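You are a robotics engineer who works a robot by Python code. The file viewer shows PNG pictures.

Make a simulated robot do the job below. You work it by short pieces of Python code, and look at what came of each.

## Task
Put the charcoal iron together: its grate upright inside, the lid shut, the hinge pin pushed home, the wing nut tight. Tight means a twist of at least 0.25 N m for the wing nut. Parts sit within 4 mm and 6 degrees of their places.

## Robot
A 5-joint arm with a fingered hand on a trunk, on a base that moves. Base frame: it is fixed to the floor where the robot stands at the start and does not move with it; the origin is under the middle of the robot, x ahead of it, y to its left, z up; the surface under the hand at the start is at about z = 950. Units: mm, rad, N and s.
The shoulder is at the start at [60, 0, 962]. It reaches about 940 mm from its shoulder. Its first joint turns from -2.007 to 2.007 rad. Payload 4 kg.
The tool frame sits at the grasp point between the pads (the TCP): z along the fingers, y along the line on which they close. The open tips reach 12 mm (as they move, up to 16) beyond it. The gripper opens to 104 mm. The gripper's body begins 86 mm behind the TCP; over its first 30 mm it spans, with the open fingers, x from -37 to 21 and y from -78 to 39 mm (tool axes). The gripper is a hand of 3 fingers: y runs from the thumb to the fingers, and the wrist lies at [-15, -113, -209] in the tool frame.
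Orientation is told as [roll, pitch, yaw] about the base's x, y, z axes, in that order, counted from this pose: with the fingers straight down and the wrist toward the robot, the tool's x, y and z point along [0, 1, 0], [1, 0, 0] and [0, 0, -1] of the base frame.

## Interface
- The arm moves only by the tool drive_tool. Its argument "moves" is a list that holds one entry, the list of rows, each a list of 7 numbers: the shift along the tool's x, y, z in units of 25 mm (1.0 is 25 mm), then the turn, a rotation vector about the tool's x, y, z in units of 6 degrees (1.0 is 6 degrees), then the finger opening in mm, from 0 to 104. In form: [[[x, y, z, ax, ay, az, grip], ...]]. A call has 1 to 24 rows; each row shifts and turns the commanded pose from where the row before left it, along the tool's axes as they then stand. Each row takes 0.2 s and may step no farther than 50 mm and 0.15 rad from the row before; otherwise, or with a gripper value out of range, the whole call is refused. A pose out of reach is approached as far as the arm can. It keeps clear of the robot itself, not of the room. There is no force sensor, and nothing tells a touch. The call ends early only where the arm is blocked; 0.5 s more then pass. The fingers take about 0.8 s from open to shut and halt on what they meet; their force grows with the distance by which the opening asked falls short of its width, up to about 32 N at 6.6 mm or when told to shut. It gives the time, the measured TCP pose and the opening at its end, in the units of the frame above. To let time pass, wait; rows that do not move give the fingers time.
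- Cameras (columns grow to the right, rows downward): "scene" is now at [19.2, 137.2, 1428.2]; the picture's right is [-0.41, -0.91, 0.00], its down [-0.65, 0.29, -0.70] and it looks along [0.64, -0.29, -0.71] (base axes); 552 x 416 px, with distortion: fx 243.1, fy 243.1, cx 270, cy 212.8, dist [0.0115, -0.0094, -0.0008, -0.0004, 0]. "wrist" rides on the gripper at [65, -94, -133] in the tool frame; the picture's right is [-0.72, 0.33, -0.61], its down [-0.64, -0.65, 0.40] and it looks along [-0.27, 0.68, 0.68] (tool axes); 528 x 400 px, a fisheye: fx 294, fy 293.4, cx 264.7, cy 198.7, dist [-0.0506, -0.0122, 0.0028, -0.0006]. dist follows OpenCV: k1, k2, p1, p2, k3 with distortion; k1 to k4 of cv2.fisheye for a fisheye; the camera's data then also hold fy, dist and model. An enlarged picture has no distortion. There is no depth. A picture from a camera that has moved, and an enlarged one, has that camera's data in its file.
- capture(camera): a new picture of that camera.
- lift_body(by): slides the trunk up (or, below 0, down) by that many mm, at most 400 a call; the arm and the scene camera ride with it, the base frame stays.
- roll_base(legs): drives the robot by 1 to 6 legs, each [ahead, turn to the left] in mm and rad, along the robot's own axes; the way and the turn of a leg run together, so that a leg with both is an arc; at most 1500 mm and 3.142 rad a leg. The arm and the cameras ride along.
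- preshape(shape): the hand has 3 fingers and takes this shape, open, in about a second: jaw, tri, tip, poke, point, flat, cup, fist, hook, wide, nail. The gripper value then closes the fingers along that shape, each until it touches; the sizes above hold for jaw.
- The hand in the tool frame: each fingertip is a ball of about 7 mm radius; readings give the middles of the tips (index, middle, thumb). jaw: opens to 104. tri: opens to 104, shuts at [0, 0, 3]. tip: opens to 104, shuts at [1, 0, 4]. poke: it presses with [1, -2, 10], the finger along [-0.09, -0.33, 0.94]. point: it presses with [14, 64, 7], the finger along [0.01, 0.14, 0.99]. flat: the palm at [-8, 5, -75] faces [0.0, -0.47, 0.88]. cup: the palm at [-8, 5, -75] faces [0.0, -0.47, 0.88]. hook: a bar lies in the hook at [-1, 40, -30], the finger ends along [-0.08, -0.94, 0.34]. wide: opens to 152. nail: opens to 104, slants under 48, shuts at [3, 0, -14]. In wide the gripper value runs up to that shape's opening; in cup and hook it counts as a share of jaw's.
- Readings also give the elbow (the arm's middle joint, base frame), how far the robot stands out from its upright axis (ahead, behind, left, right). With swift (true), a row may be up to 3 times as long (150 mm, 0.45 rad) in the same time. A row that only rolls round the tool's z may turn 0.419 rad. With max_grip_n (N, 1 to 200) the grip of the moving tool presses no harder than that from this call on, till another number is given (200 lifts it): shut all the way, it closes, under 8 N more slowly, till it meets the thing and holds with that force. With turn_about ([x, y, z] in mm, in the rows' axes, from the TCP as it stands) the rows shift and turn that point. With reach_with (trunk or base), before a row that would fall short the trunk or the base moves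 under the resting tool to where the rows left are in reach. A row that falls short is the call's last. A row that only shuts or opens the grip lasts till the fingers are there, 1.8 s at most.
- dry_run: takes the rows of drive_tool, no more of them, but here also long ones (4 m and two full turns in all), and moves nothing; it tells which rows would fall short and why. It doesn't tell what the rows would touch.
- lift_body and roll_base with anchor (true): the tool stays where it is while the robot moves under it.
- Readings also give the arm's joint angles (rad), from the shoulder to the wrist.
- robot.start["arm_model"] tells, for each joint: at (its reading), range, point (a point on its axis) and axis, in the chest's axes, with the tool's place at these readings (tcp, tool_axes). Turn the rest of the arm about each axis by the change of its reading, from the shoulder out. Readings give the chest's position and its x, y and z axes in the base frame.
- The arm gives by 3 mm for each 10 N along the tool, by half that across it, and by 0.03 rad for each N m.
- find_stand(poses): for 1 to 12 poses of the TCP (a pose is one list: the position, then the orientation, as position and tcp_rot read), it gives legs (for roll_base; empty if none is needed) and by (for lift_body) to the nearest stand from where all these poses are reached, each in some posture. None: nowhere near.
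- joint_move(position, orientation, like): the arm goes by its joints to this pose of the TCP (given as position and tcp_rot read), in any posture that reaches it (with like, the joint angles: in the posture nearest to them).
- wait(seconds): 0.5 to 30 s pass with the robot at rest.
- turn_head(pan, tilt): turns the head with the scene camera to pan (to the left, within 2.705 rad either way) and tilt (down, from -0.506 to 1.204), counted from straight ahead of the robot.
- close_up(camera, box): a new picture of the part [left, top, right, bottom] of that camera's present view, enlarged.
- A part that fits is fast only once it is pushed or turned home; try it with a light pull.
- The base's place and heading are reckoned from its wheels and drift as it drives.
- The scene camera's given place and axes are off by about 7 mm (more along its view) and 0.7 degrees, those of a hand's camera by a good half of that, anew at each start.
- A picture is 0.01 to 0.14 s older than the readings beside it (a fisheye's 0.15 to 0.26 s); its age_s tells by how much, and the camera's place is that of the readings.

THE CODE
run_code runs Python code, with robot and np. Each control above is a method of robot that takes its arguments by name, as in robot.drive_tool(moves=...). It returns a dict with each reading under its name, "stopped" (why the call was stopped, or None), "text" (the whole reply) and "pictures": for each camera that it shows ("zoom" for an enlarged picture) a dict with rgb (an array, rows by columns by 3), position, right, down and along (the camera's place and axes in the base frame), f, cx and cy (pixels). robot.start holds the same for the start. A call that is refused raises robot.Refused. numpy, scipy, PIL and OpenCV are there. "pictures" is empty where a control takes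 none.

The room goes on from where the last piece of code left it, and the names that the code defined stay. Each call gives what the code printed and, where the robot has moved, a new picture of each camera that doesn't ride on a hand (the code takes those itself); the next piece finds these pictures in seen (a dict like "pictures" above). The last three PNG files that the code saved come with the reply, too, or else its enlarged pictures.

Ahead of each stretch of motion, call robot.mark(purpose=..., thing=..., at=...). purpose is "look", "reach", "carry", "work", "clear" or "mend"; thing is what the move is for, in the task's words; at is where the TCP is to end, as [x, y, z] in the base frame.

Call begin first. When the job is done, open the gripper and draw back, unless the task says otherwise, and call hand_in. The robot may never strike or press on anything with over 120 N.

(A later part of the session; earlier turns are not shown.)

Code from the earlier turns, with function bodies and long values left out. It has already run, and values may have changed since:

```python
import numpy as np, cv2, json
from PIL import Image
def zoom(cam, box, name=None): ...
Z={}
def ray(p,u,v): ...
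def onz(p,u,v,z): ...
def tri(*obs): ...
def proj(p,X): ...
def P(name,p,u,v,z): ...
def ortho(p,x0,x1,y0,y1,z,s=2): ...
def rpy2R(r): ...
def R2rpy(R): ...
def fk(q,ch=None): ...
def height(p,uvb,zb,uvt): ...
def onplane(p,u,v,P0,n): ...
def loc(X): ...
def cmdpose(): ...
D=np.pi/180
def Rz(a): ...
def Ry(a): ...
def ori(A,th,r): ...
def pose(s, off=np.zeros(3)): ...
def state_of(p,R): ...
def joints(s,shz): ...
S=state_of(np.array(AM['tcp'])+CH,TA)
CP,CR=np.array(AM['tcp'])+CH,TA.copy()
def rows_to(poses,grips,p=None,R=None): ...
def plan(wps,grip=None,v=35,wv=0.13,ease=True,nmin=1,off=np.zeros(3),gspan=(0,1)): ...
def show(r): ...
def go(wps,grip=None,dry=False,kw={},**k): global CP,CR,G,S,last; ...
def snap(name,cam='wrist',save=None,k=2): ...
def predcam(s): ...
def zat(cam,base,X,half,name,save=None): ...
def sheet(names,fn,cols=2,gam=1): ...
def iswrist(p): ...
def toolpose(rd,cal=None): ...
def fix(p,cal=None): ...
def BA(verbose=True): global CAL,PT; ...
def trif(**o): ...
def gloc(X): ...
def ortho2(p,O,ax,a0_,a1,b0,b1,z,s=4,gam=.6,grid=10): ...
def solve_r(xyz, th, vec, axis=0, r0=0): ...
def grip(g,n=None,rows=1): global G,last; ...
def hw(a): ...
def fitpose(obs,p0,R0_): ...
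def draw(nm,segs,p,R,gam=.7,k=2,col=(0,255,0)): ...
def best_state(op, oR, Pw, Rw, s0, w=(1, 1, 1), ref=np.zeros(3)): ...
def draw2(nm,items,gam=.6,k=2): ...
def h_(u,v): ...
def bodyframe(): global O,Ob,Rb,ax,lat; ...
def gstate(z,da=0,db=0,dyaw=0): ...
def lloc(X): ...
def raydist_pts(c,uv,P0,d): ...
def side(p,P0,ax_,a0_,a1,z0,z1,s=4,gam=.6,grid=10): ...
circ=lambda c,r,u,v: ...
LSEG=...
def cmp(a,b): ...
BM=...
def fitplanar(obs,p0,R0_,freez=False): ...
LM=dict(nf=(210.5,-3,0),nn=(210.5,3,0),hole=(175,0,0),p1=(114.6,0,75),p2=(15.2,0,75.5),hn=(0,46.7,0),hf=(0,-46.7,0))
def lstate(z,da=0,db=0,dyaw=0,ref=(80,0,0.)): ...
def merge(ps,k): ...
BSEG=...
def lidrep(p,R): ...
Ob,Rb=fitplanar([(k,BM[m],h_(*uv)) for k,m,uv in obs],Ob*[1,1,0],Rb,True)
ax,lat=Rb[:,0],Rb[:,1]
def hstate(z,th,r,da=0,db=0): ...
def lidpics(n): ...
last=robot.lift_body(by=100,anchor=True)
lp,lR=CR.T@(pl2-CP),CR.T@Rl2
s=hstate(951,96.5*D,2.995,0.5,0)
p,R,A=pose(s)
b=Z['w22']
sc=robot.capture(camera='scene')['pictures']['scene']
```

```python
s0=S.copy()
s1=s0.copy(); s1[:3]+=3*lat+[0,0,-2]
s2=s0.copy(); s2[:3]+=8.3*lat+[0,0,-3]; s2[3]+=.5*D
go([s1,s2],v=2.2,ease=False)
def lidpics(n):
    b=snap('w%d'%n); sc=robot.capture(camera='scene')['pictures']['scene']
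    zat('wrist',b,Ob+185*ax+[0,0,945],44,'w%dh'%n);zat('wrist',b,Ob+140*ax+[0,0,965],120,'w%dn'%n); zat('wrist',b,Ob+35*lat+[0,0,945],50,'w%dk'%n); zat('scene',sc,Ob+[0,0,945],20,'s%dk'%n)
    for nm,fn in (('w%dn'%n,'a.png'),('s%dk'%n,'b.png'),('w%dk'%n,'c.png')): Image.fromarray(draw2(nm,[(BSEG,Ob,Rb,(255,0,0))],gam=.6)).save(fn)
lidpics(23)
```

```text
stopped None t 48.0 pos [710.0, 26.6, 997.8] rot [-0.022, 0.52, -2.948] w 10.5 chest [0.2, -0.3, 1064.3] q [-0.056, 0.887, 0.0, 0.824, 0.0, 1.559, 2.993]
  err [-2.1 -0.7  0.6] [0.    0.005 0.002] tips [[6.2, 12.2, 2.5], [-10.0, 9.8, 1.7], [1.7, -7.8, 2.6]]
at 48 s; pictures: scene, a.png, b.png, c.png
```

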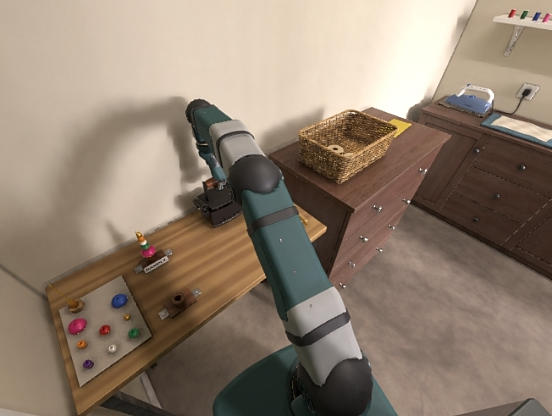

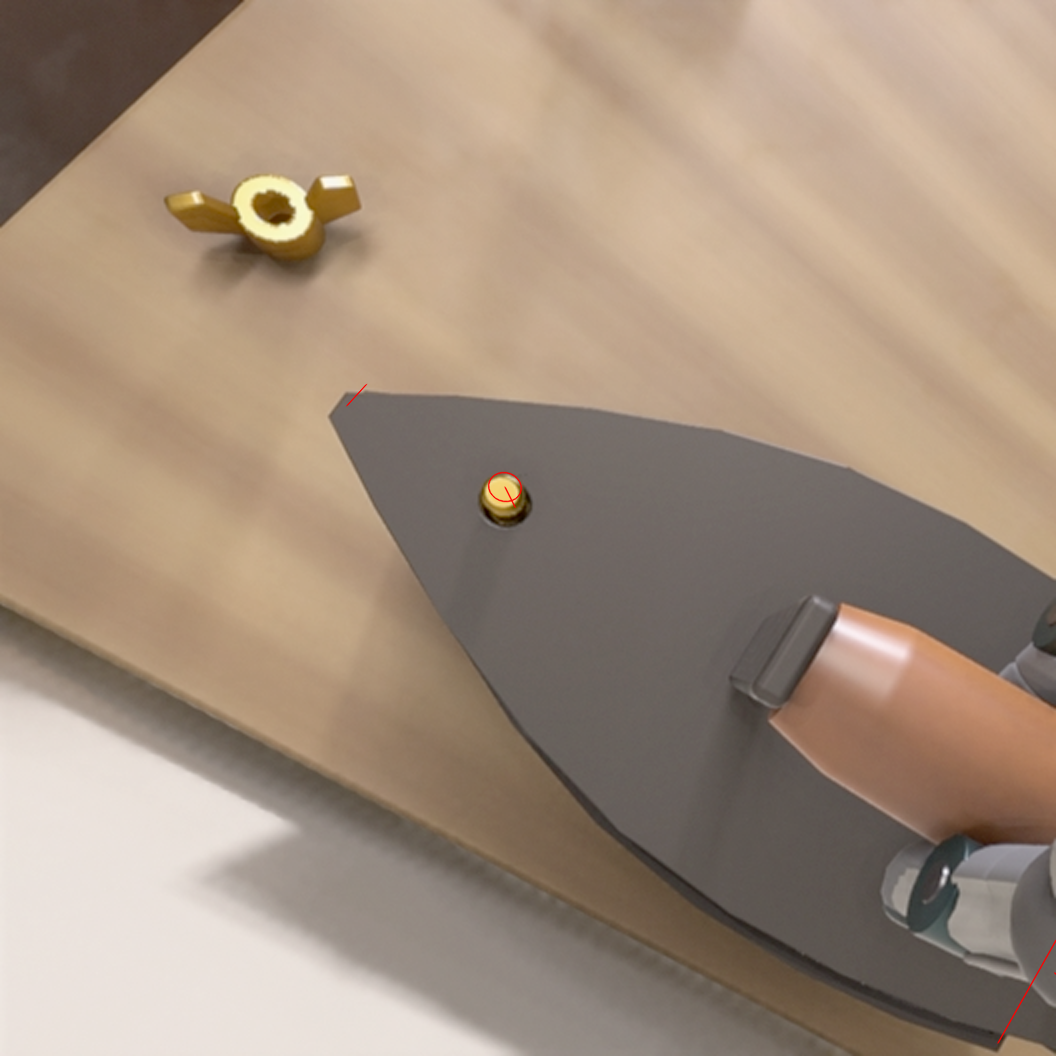

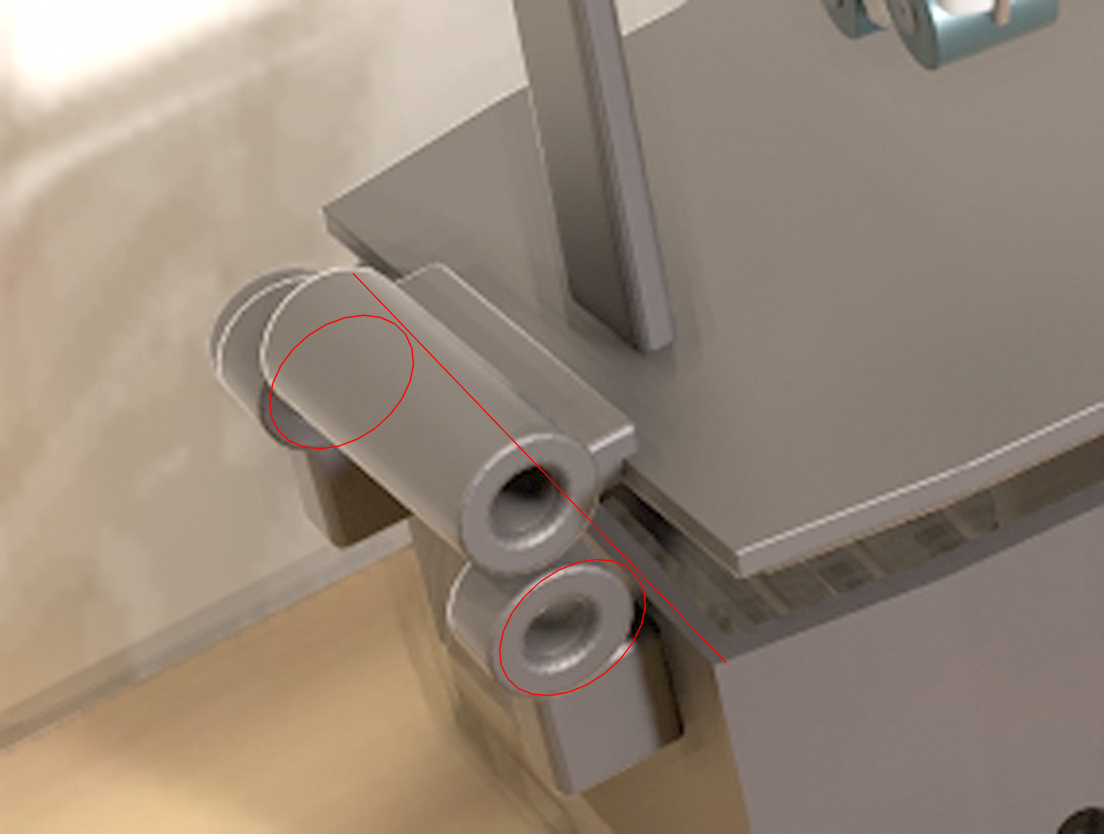

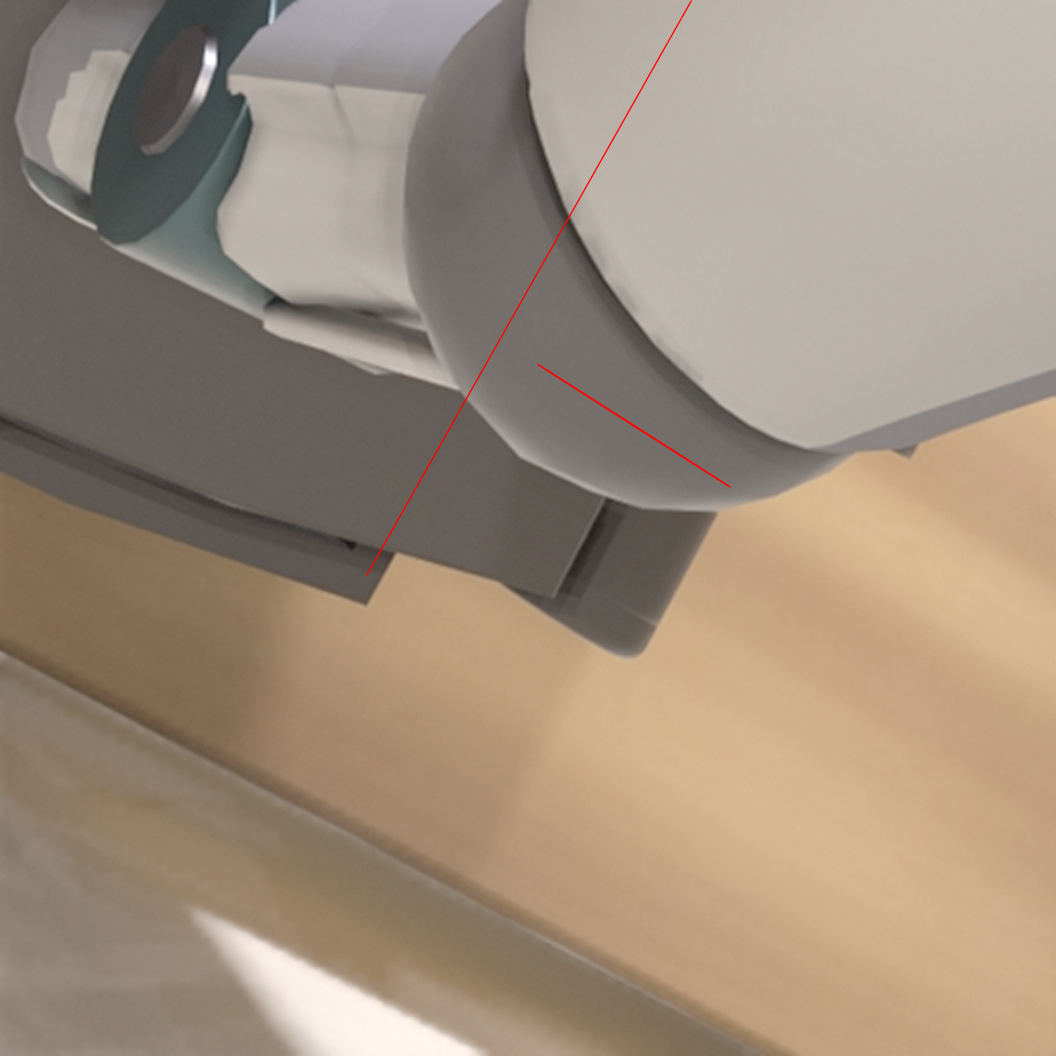

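```python
obs=[('w23k','hfo',(367,605)),('w23n','stud',(502,493)),('s23k','kn',(566,627)),('s23k','hno',(716,660))]
Ob,Rb=fitplanar([(k,BM[m],h_(*uv)) for k,m,uv in obs],Ob,Rb); ax,lat=Rb[:,0],Rb[:,1]; O=Ob.copy(); print(Ob,np.arctan2(lat[1],lat[0]))
obs=[('w23n','nf',(346,393)),('w23n','nn',(329,416)),('w23n','hole',(505,501)),('w23n','p1',(795,651)),('w23k','hn',(554,597)),('s23k','hn',(323,208)),('s23k','hf',(738,551)),('s23k','kn',(527,502))]
pl2,Rl2=fitpose([(k,LM[m],h_(*uv)) for k,m,uv in obs],CP+CR@lp,CR@lR); lidrep(pl2,Rl2)
pt,Rt=toolpose(last); print('handle centre in tool',Rt.T@(pl2+Rl2@[65,0,65.3]-pt),'in body',Rb.T@(pl2+Rl2@[65,0,65.3]-Ob))
obs=[('w22n','nf',(336,356)),('w22n','nn',(318,381)),('w22n','hole',(503,469)),('w22n','p1',(822,608)),('w22k','hn',(484,591)),('s22k','hn',(335,214)),('s22k','hf',(774,577)),('s22k','kn',(559,527))]
p_,R_=fitpose([(k,LM[m],h_(*uv)) for k,m,uv in obs],CP+CR@lp,CR@lR); lidrep(p_,R_)
```

```text
res mm [-0.2 -1.3  0.2  0.3 -0.3 -0.3  0.  -0.1] x [0.981 0.984 0.002 0.   ]
[677.994  88.545  -0.975] 0.2907208169025079
res [ 0.6  0.1 -0.   0.8  1.2  2.5  2.6 -0.2 -1.2 -1.  -0.7 -0.8 -0.3 -1.4  1.5 -0.1]
hole [173.391   1.007 940.577] knuckle [-14.163 -10.037 953.311] rot [-3.187  3.176  3.489]
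handle centre in tool [ -0.176   5.141 -20.424] in body [  67.375   -1.66  1013.944]
res [ 1.5  0.7  0.9  0.7  2.6  1.7  5.1  2.7 -0.8  0.3  3.4 -3.7  0.9 -0.5  3.3 -0. ]
hole [175.018  -1.022 948.516] knuckle [-12.717 -15.022 953.062] rot [-0.012  0.775  4.264]
at 48 s; pictures: none, as the robot has not moved
```

```python
lp,lR=CR.T@(pl2-CP),CR.T@Rl2
offh=lp+lR@[65,0,65.3]; H0=CP+CR@offh
go([[*(H0+[0,0,3.5]),S[3]+.5*D,S[4]],[*(H0+[0,0,4]+1.5*lat),S[3]+3.2*D,S[4]]],off=offh,v=2.5,wv=.014,ease=False)
lidpics(24)
```

```text
stopped None t 49.5 pos [710.5, 27.3, 997.4] rot [-0.029, 0.471, -2.954] w 10.6 chest [0.3, -0.2, 1064.3] q [-0.058, 0.96, 0.0, 0.684, 0.0, 1.672, 2.998]
  err [-2.2 -0.4 -2.9] [ 0.    -0.002 -0.001] tips [[6.2, 12.2, 2.5], [-10.0, 9.8, 1.7], [0.8, -8.3, 1.4]]
at 49 s; pictures: scene, a.png, b.png, c.png
```

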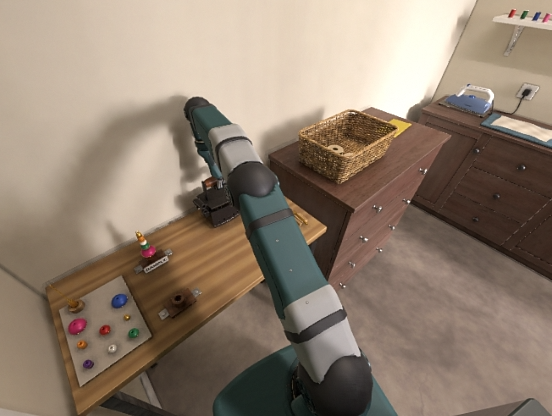

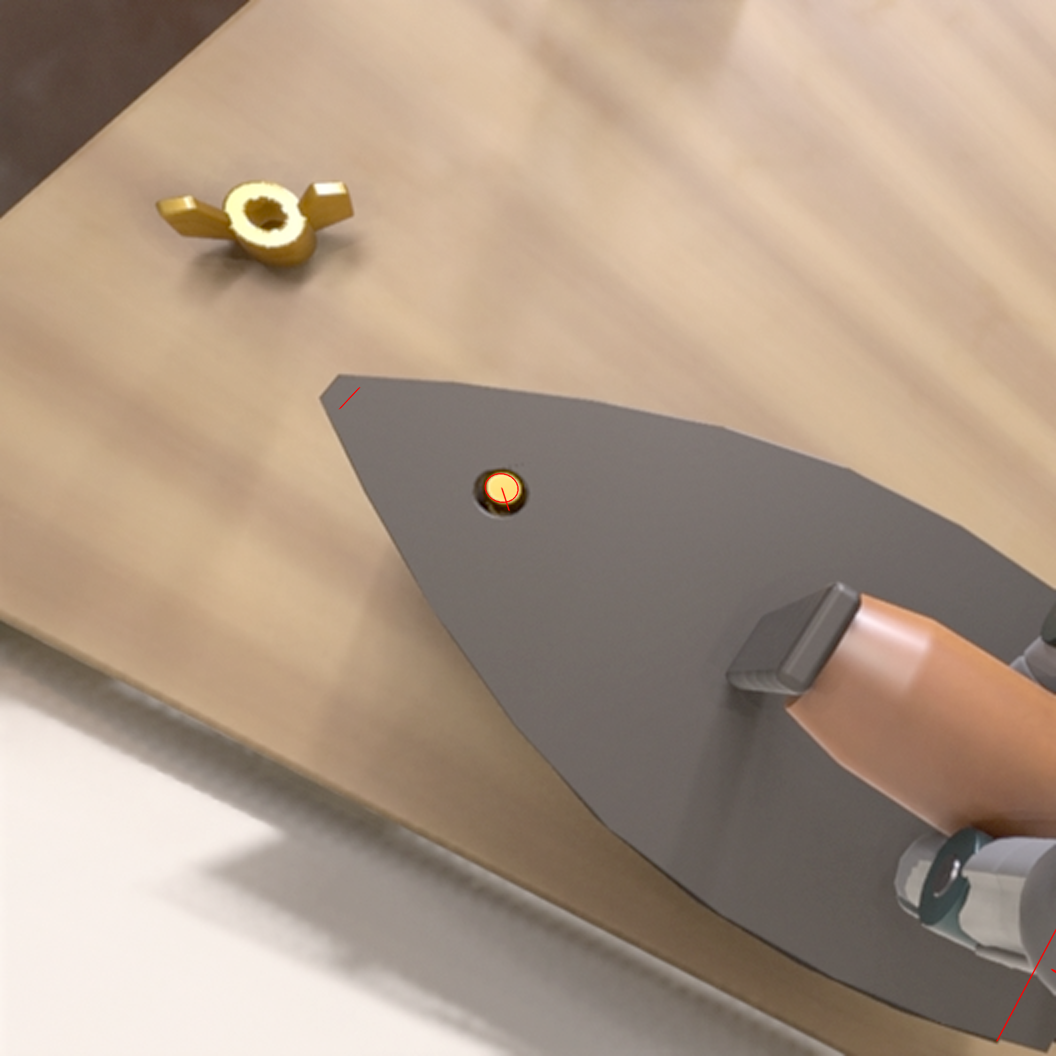

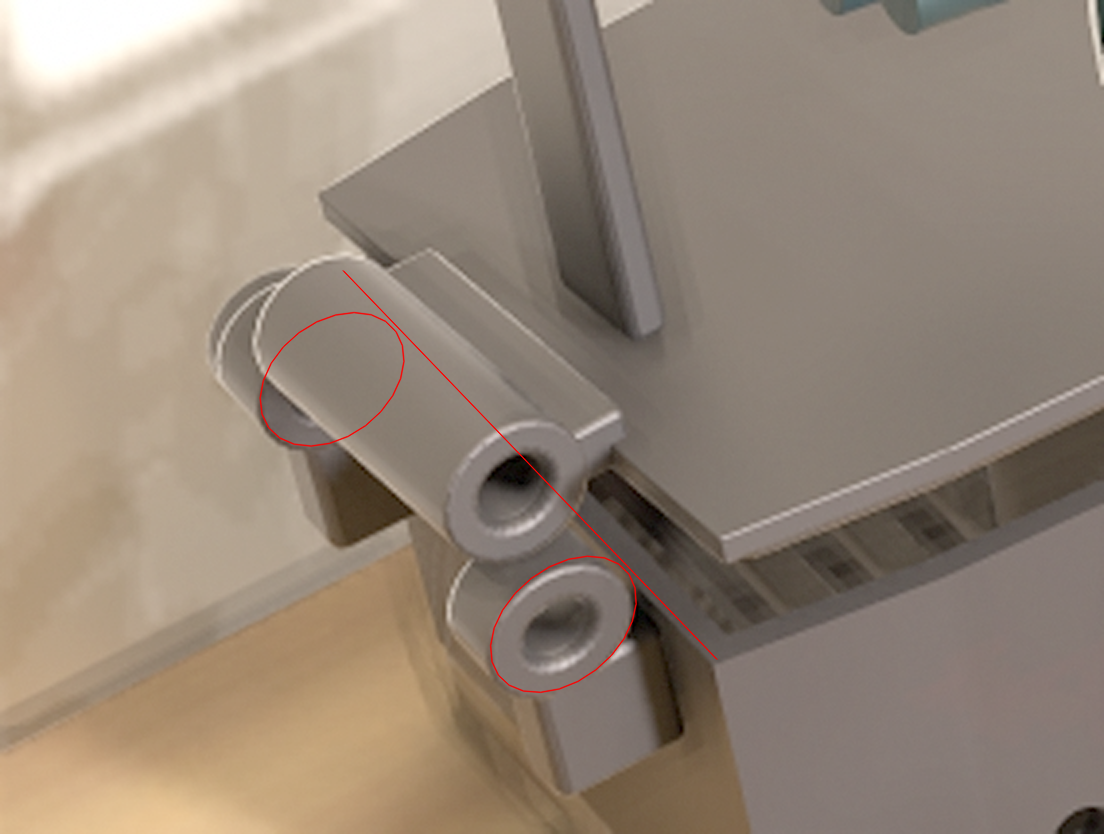

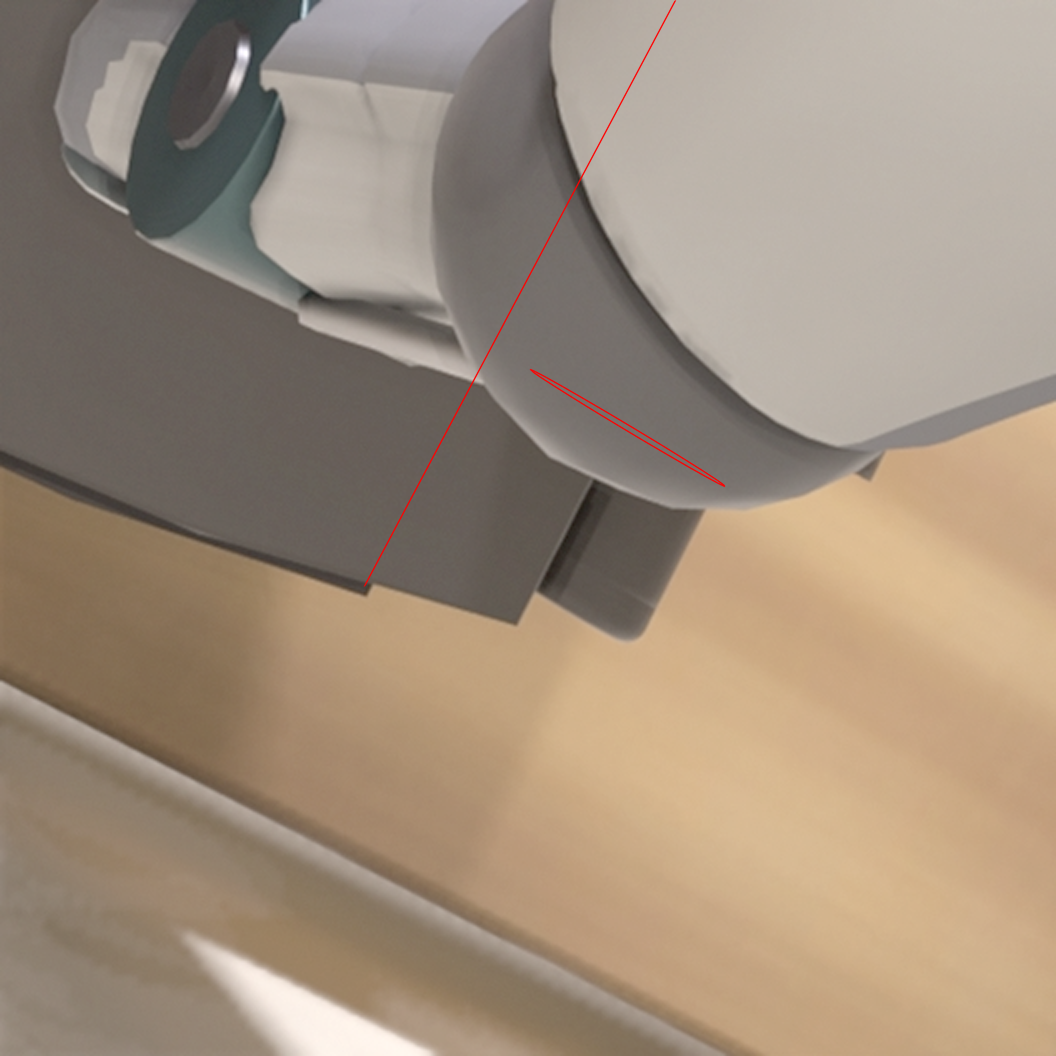

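```python
obs=[('w24n','nf',(338,375)),('w24n','nn',(319,397)),('w24n','hole',(501,493)),('w24n','p1',(820,636)),('w24k','hn',(517,625)),('s24k','hn',(318,196)),('s24k','hf',(722,537)),('s24k','kn',(515,490))]
pl2,Rl2=fitpose([(k,LM[m],h_(*uv)) for k,m,uv in obs],CP+CR@lp,CR@lR); lidrep(pl2,Rl2)
pt,Rt=toolpose(last); print('handle centre in tool',Rt.T@(pl2+Rl2@[65,0,65.3]-pt),'in body',Rb.T@(pl2+Rl2@[65,0,65.3]-Ob))
print(last['text'])
```

```text
res [-0.3 -0.4 -0.8  0.6  0.   0.3 -0.6  0.1  0.  -6.5 -0.2 -3.2 -2.5  0.7 -0.9  0.3]
hole [174.138   1.046 944.449] knuckle [-13.874  -6.004 952.379] rot [-3.031  1.748  2.226]
handle centre in tool [ -0.984   4.208 -20.881] in body [  66.254    0.462 1015.09 ]
time: 49.5
position: [710.5, 27.3, 997.4]
tcp_rot: [-0.029, 0.471, -2.954]
width: 10.6
shape: jaw
fingertips: [[6.2, 12.2, 2.5], [-10.0, 9.8, 1.7], [0.8, -8.3, 1.4]]
joint angles: [-0.058, 0.96, 0.0, 0.684, 0.0, 1.672, 2.998]
elbow: [358.4, 16.3, 1224.9]
joints allow a turn about the tool's z of: [0.0, 0.0]
trunk travel left (down, up): [-575.0, 415.0]
robot x, y, heading: [0.3, -0.6, -0.003]
stands out: [768.0, 286.0, 326.0, 326.0]
chest position: [0.3, -0.2, 1064.3]
chest axes: [[1.0, 0.0, -0.0006], [0.0, 1.0, -0.0001], [0.0006, 0.0001, 1.0]]
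head pan, tilt: [-0.424, 0.791]
at 49 s; pictures: none, as the robot has not moved
```

```python
lp,lR=CR.T@(pl2-CP),CR.T@Rl2
offh=lp+lR@[65,0,65.3]; H0=CP+CR@offh
go([[*(H0+2.5*lat),S[3]+1.5*D,S[4]]],off=offh,v=1.2,wv=.012,ease=False)
lidpics(25)
```

```text
stopped None t 50.4 pos [714.0, 29.1, 999.2] rot [-0.033, 0.444, -2.955] w 10.5 chest [0.5, -0.2, 1064.4] q [-0.059, 1.028, 0.0, 0.56, 0.0, 1.758, 2.995]
  err [-0.7  0.7 -0.7] [ 0.    -0.    -0.001] tips [[6.2, 12.2, 2.5], [-10.0, 9.8, 1.7], [0.8, -8.3, 1.4]]
at 50 s; pictures: scene, a.png, b.png, c.png
```

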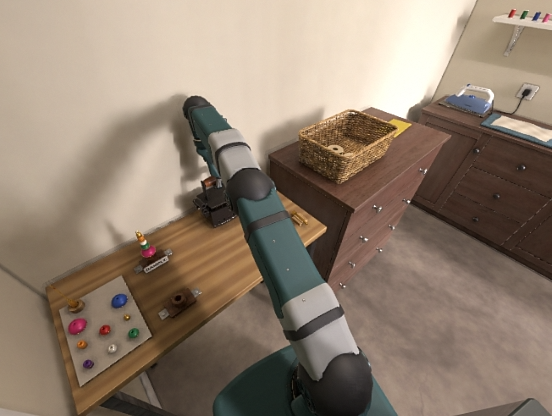

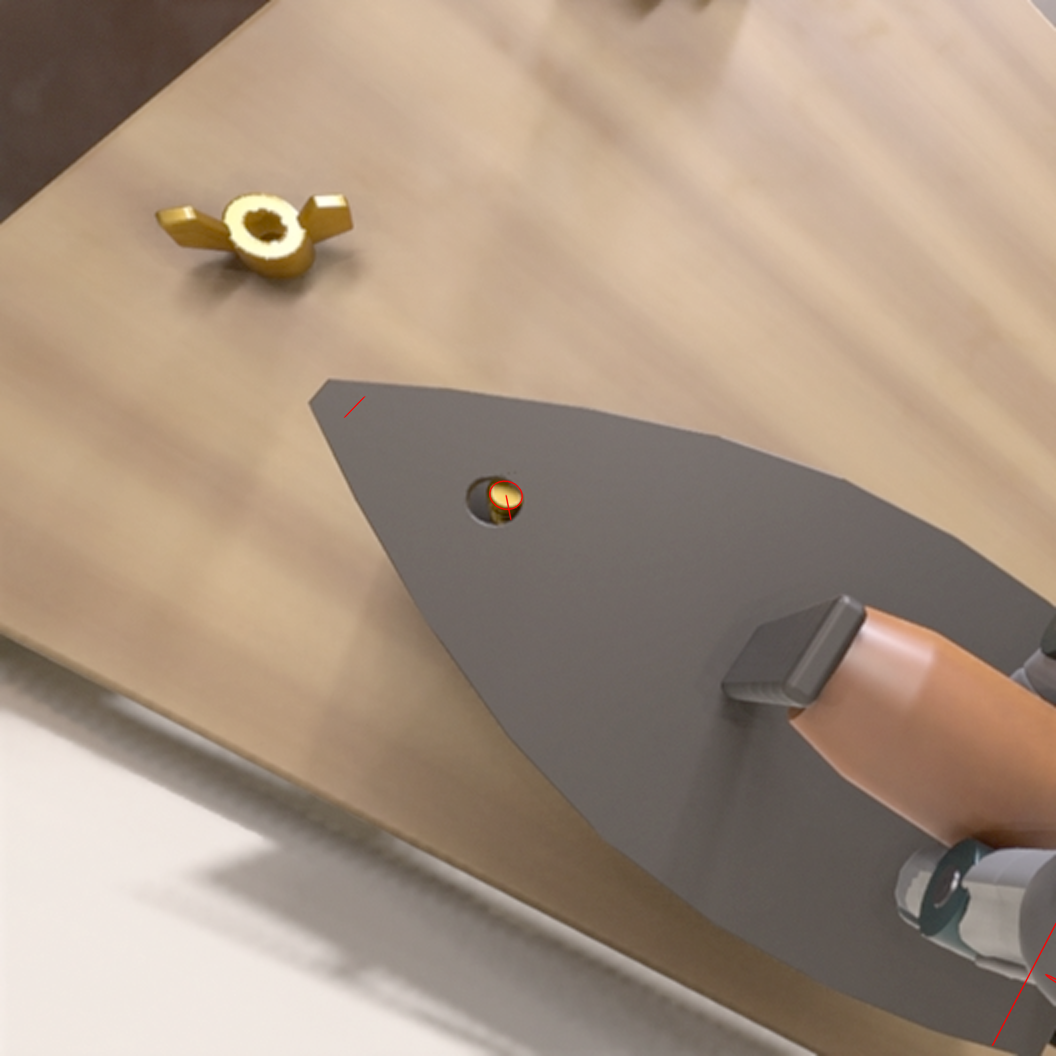

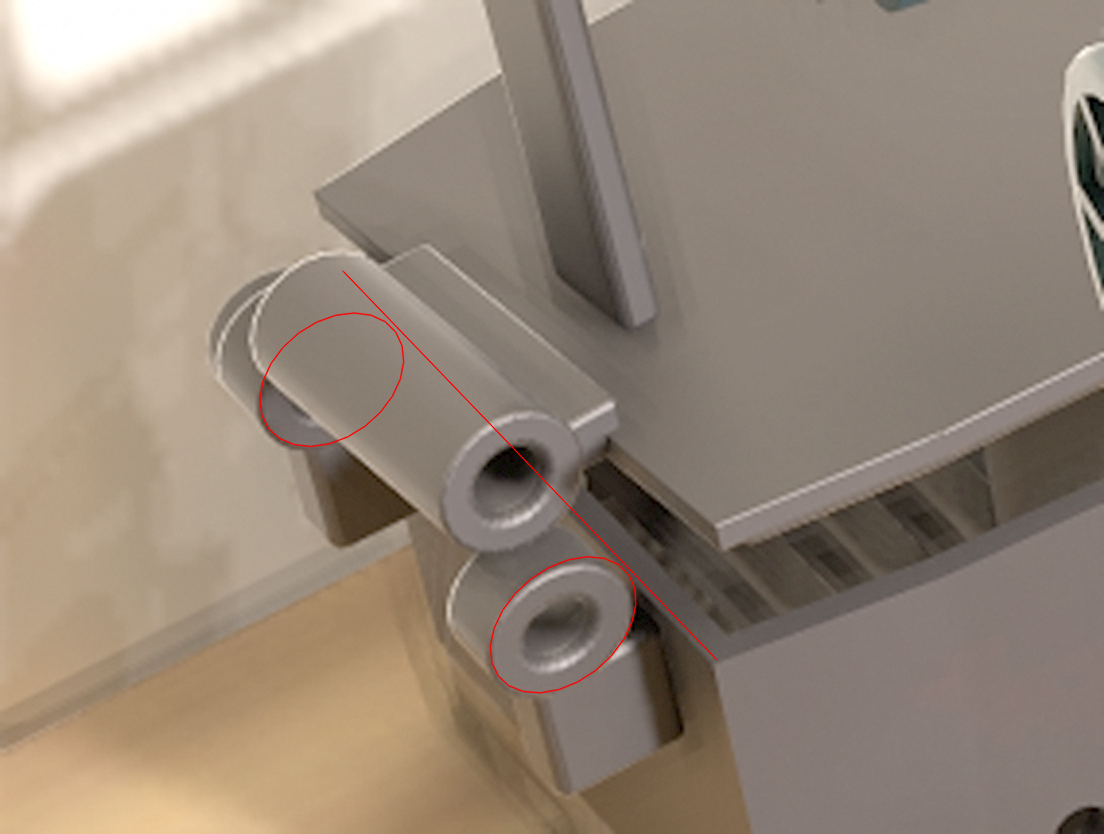

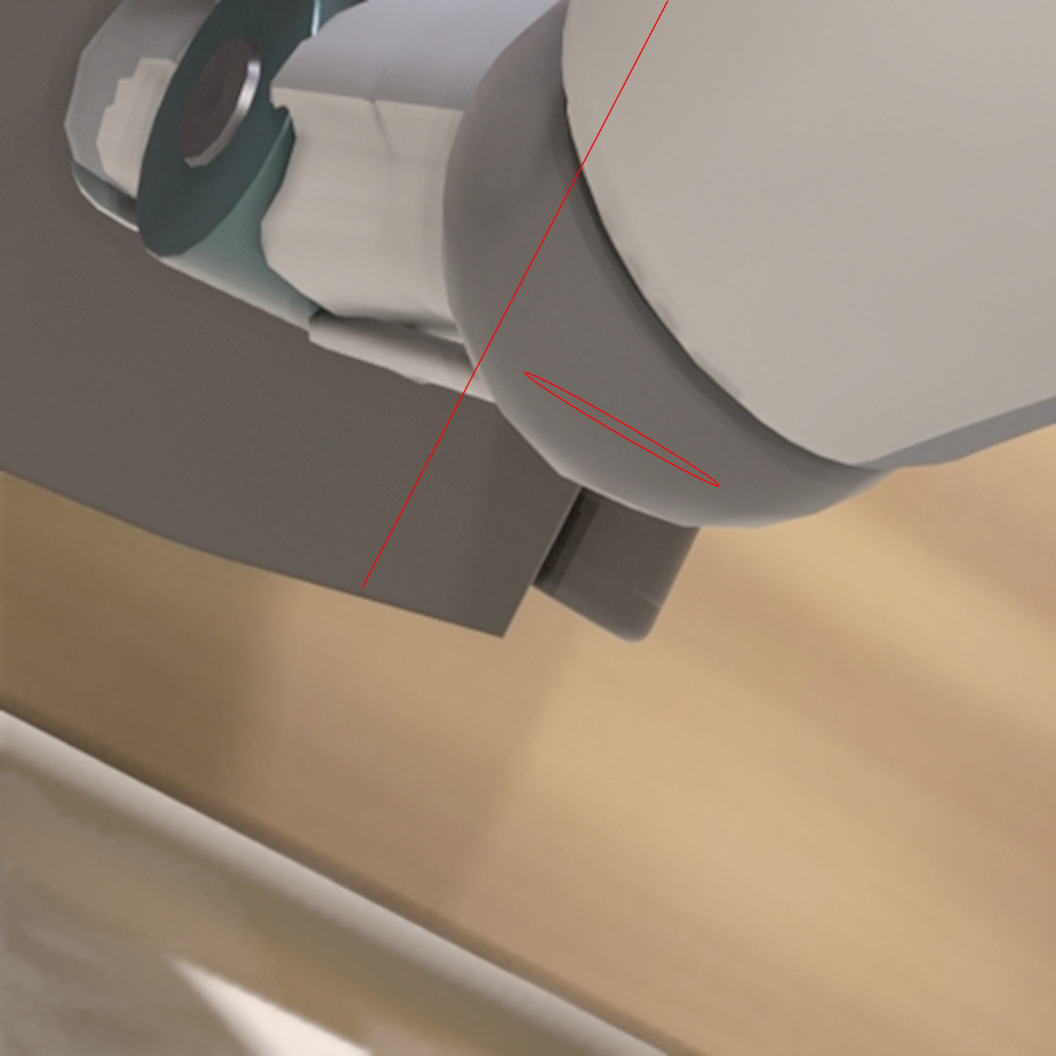

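```python
obs=[('w25n','nf',(328,379)),('w25n','nn',(309,402)),('w25n','hole',(494,501)),('w25n','p1',(825,649)),('w25k','hn',(503,638)),('s25k','hn',(314,193)),('s25k','hf',(718,526)),('s25k','kn',(511,481))]
pl2,Rl2=fitpose([(k,LM[m],h_(*uv)) for k,m,uv in obs],CP+CR@lp,CR@lR); lidrep(pl2,Rl2)
pt,Rt=toolpose(last); print('handle centre in tool',Rt.T@(pl2+Rl2@[65,0,65.3]-pt),'in body',Rb.T@(pl2+Rl2@[65,0,65.3]-Ob))
Image.fromarray(draw2('w25h',[],gam=.6)).save('a.png')
sc=robot.capture(camera='scene')['pictures']['scene']; zat('scene',sc,Ob+40*ax+[0,0,985],32,'s25g');Image.fromarray(draw2('s25g',[(LSEG,pl2,Rl2,(0,255,0))],gam=.6)).save('b.png')
Image.fromarray(draw2('w25',[],gam=.7)).save('c.png')
```

```text
res [ 0.1  0.6 -0.7  1.2  0.6  0.8  0.9 -0.1 -0.6 -8.2  0.4 -3.7 -2.3 -0.4 -0.2  0.4]
hole [174.714   3.187 948.307] knuckle [-13.397  -4.535 952.26 ] rot [-3.748  0.518  2.409]
handle centre in tool [ -1.124   6.1   -21.069] in body [  65.331    3.01  1016.604]
at 50 s; pictures: a.png, b.png, c.png
```

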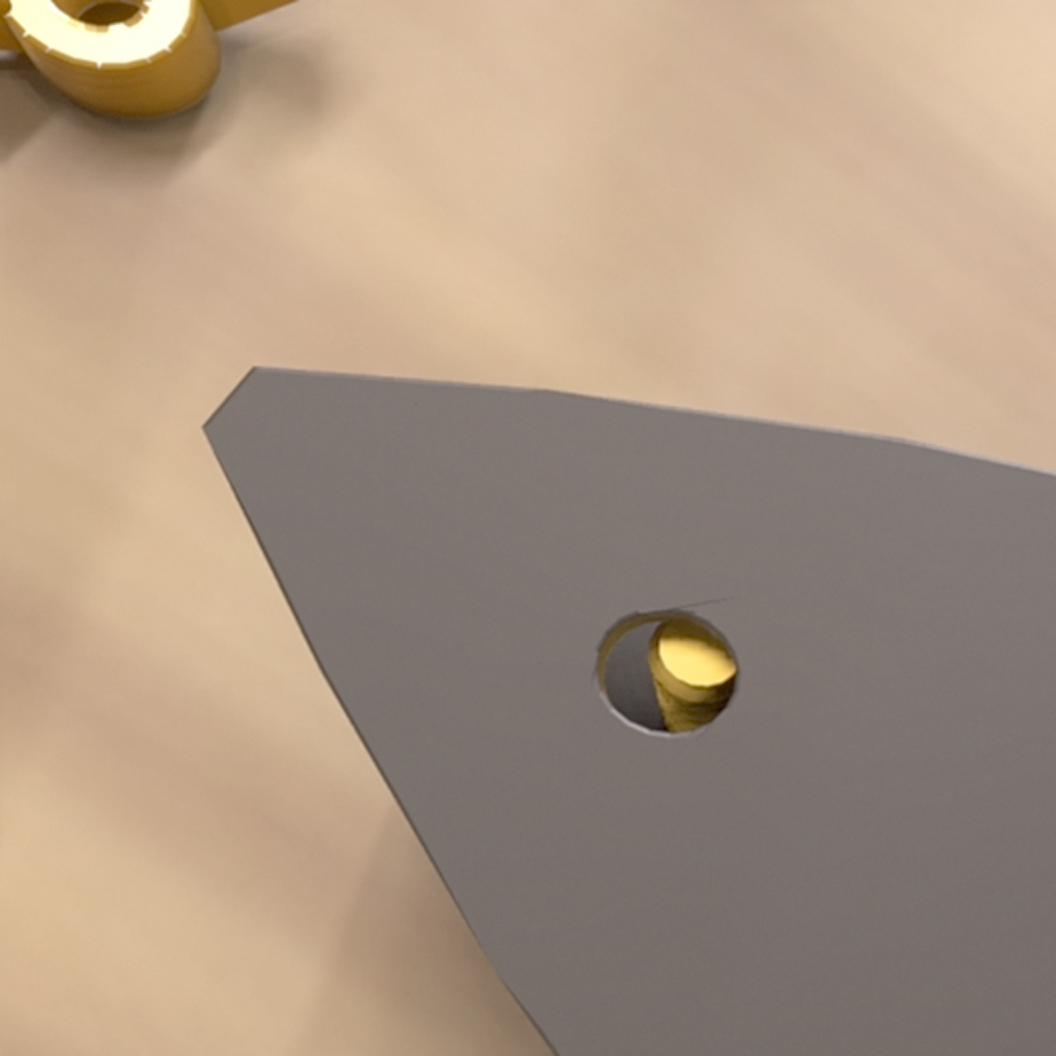

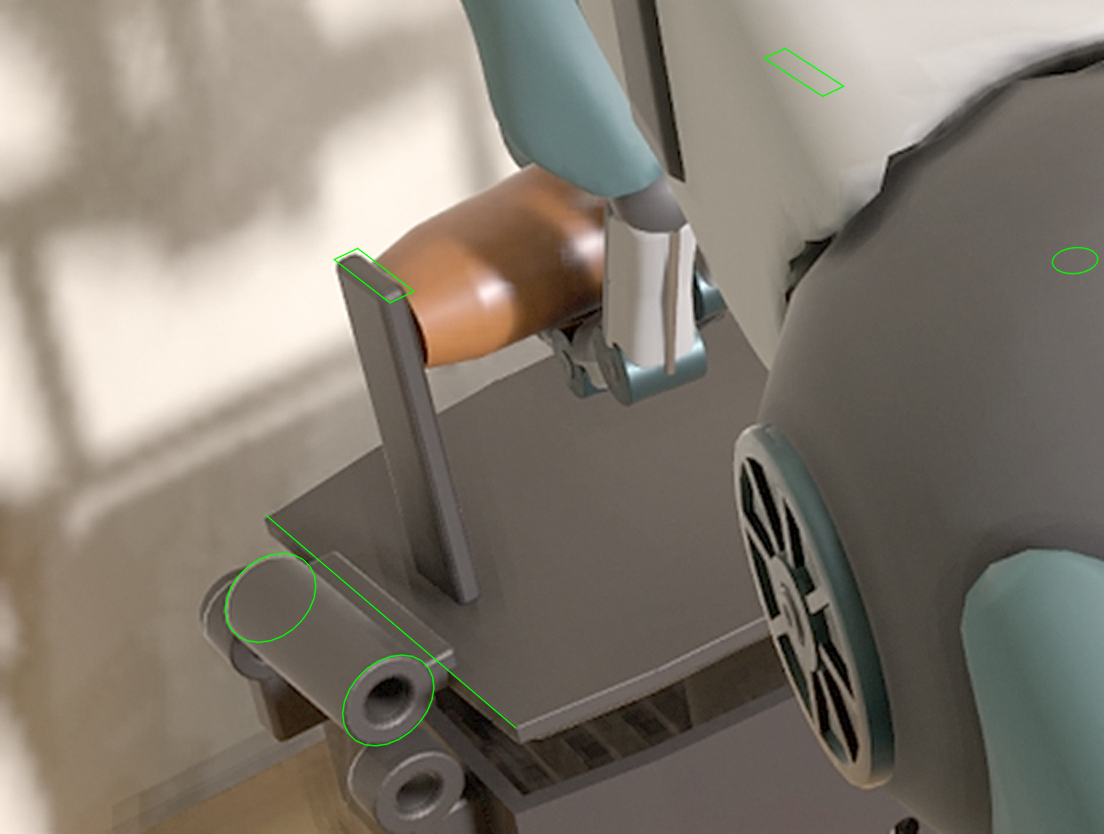

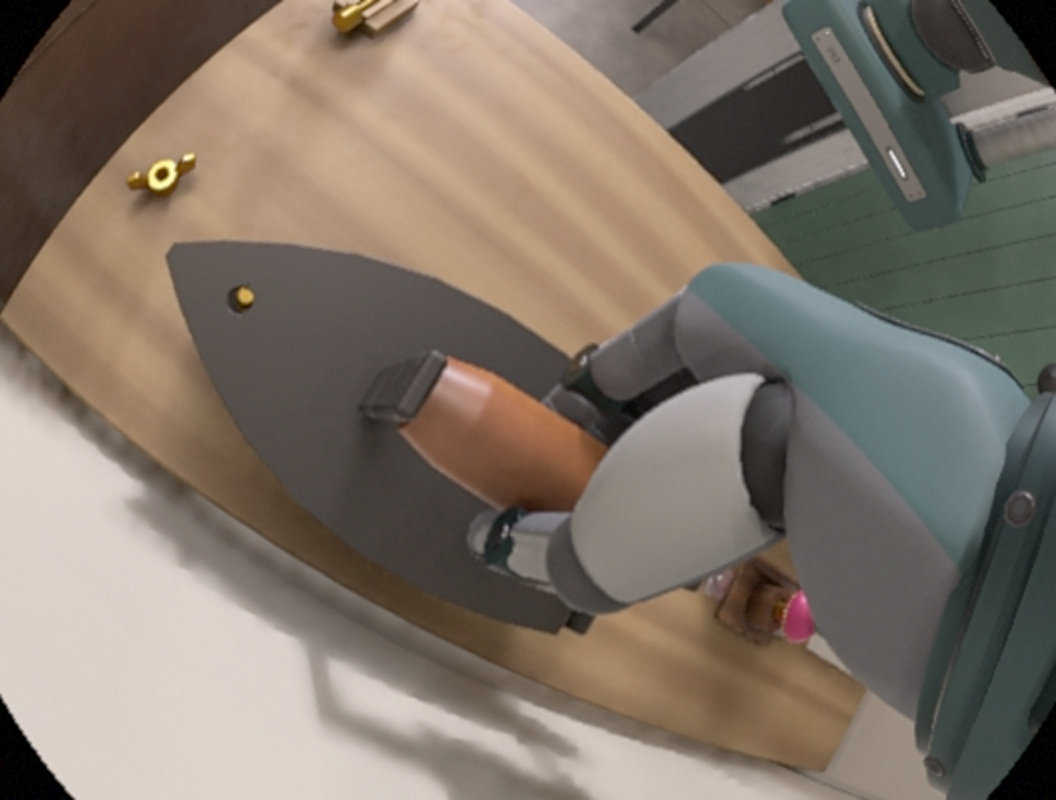

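```python
lp,lR=CR.T@(pl2-CP),CR.T@Rl2
offh=lp+lR@[65,0,65.3]; H0=CP+CR@offh
th=S[3]
go([[*(H0-2.5*lat+[0,0,-1]),th-.7*D,S[4]],[*(H0-2.5*lat+[0,0,-4]+.5*ax),th-1*D,S[4]],[*(H0-1.5*lat+[0,0,-2.5]+5.5*ax),th-1*D,S[4]]],off=offh,v=1.8,wv=.012,ease=False)
lidpics(26)
```

```text
stopped None t 52.2 pos [713.0, 21.0, 998.2] rot [-0.032, 0.457, -2.963] w 8.5 chest [0.4, -0.3, 1064.3] q [-0.047, 0.991, 0.0, 0.632, 0.0, 1.707, 2.995]
  err [-2.1 -1.6  0.5] [ 0.001  0.004 -0.001] tips [[7.0, 11.2, 3.6], [-11.4, 9.4, 3.3], [0.2, -8.4, 2.1]]
at 52 s; pictures: scene, a.png, b.png, c.png
```

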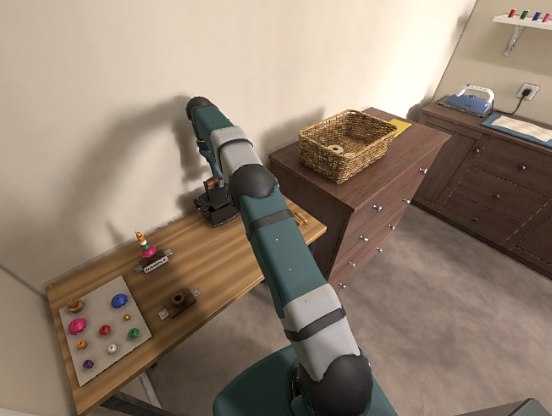

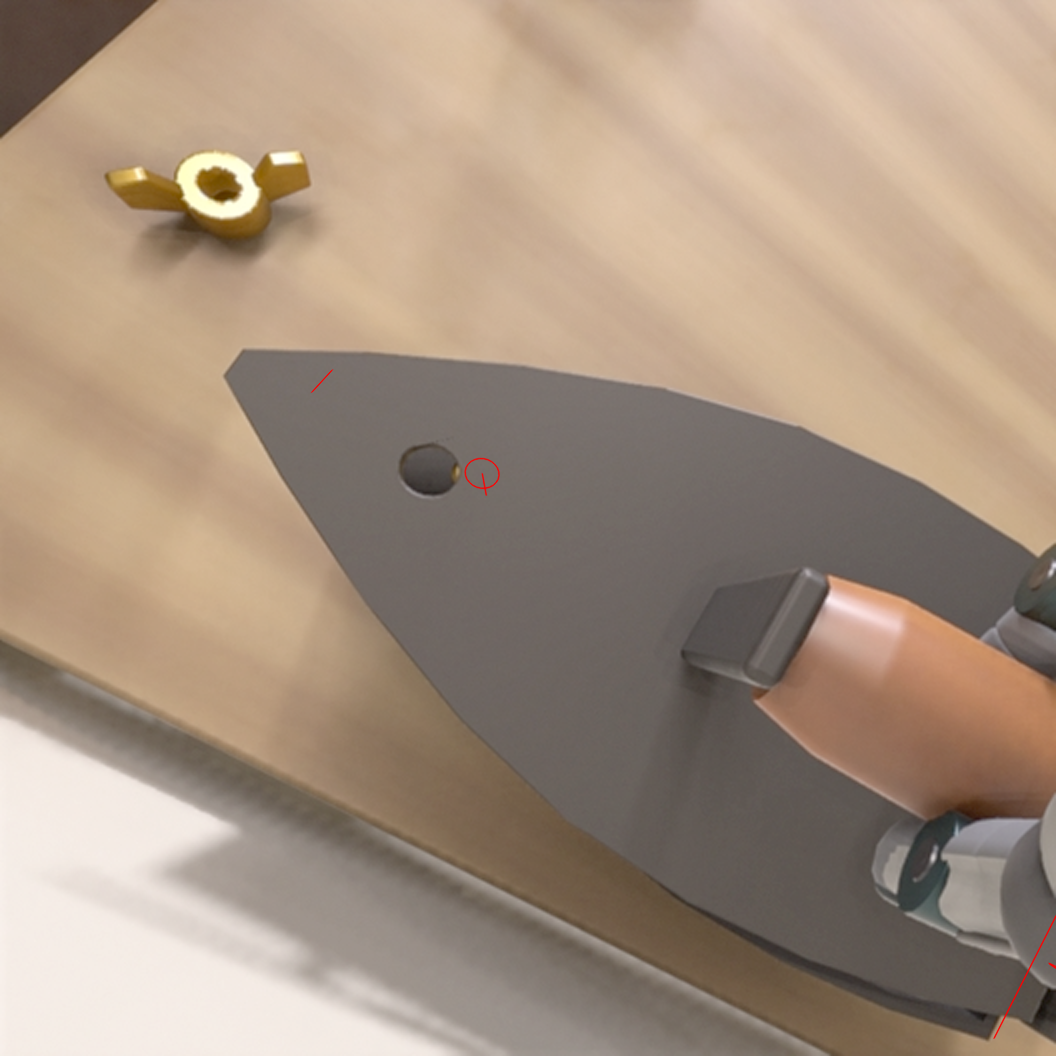

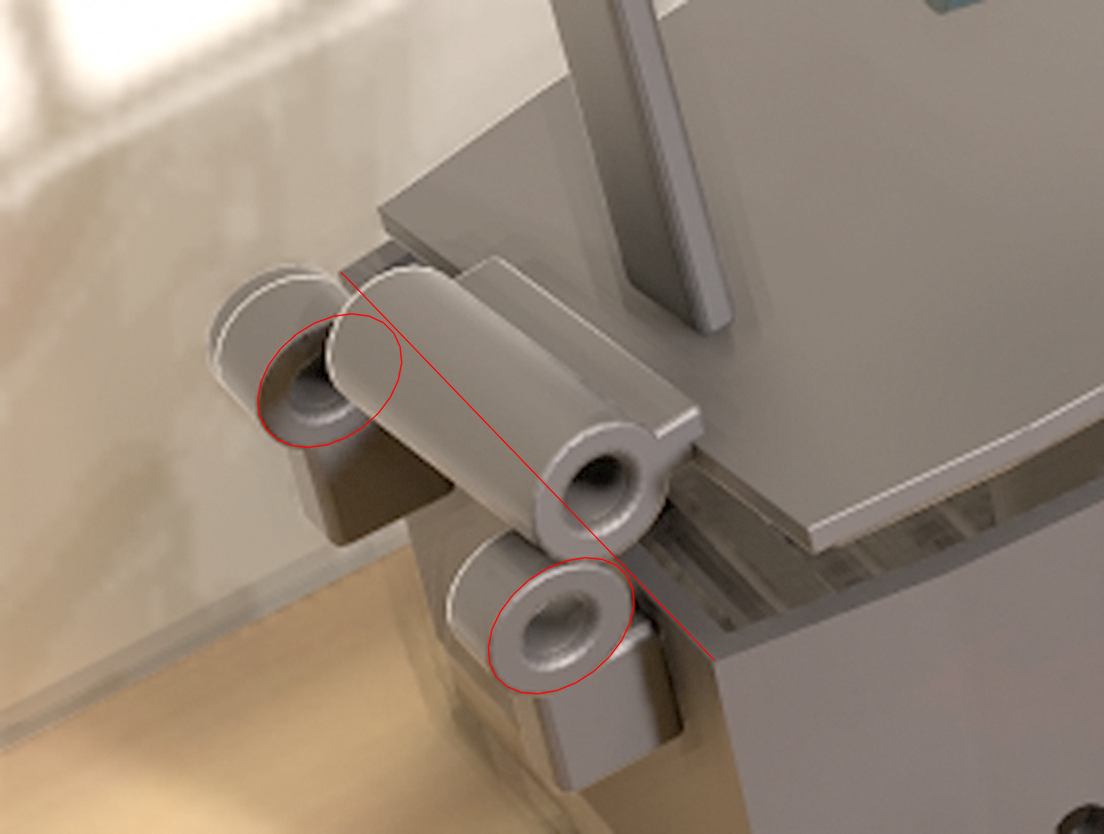

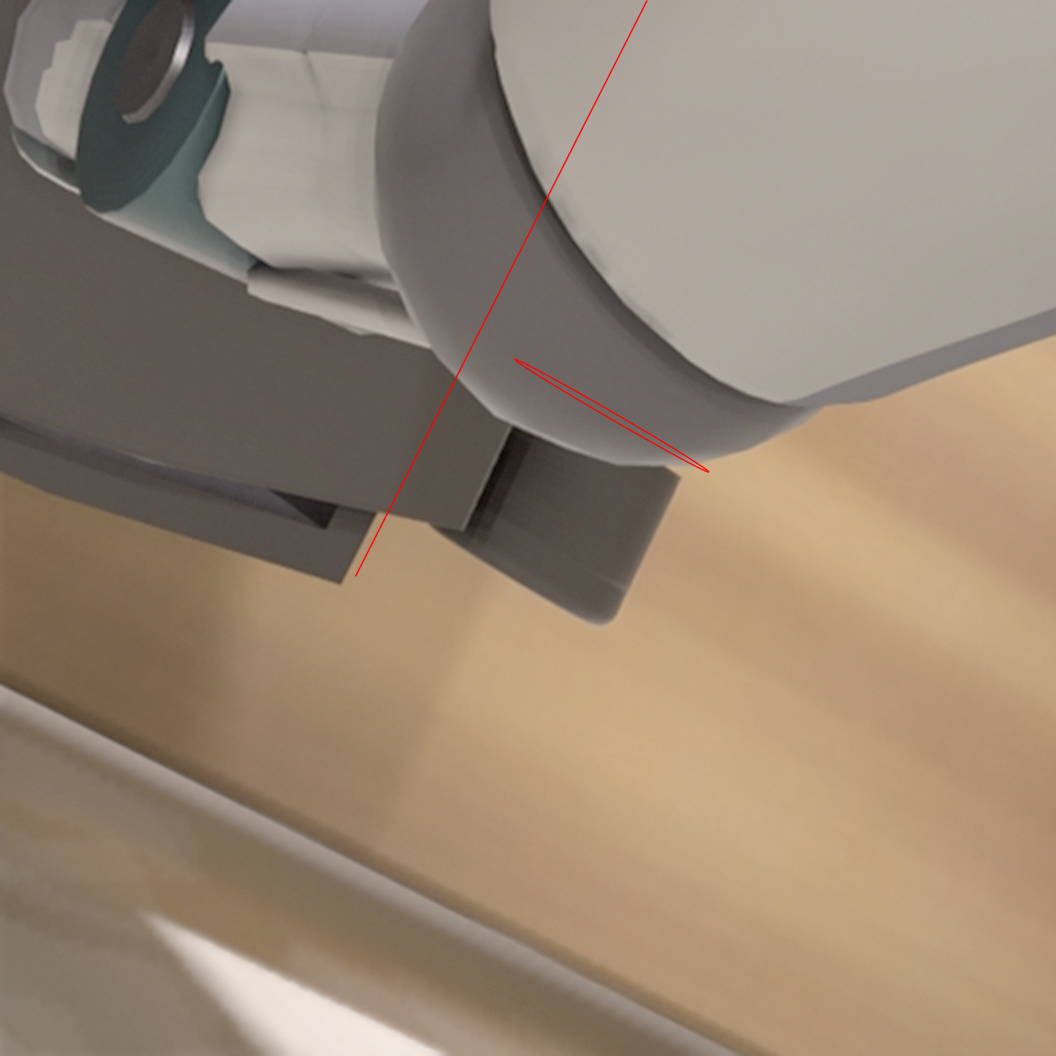

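```python
robot.mark(purpose='mend',thing='lid',at=[705,26,1010])
go([[S[0]-2,S[1]+1,S[2]+9,99.5*D,2.995],[705.3,25.6,1010,96.8*D,2.995]],v=5,wv=.03)
lidpics(27); Image.fromarray(draw2('w27h',[(BSEG,Ob,Rb,(255,0,0))],gam=.6)).save('c.png')
```

```text
stopped None t 53.6 pos [703.9, 24.9, 1008.2] rot [-0.02, 0.527, -2.952] w 8.7 chest [0.7, -0.2, 1064.3] q [-0.054, 0.845, 0.0, 0.867, 0.0, 1.548, 2.993]
  err [-1.4 -0.7 -1.8] [-0.     0.001 -0.001] tips [[7.2, 11.7, 3.5], [-11.6, 8.8, 1.6], [0.2, -8.4, 2.1]]
at 54 s; pictures: scene, a.png, b.png, c.png
```

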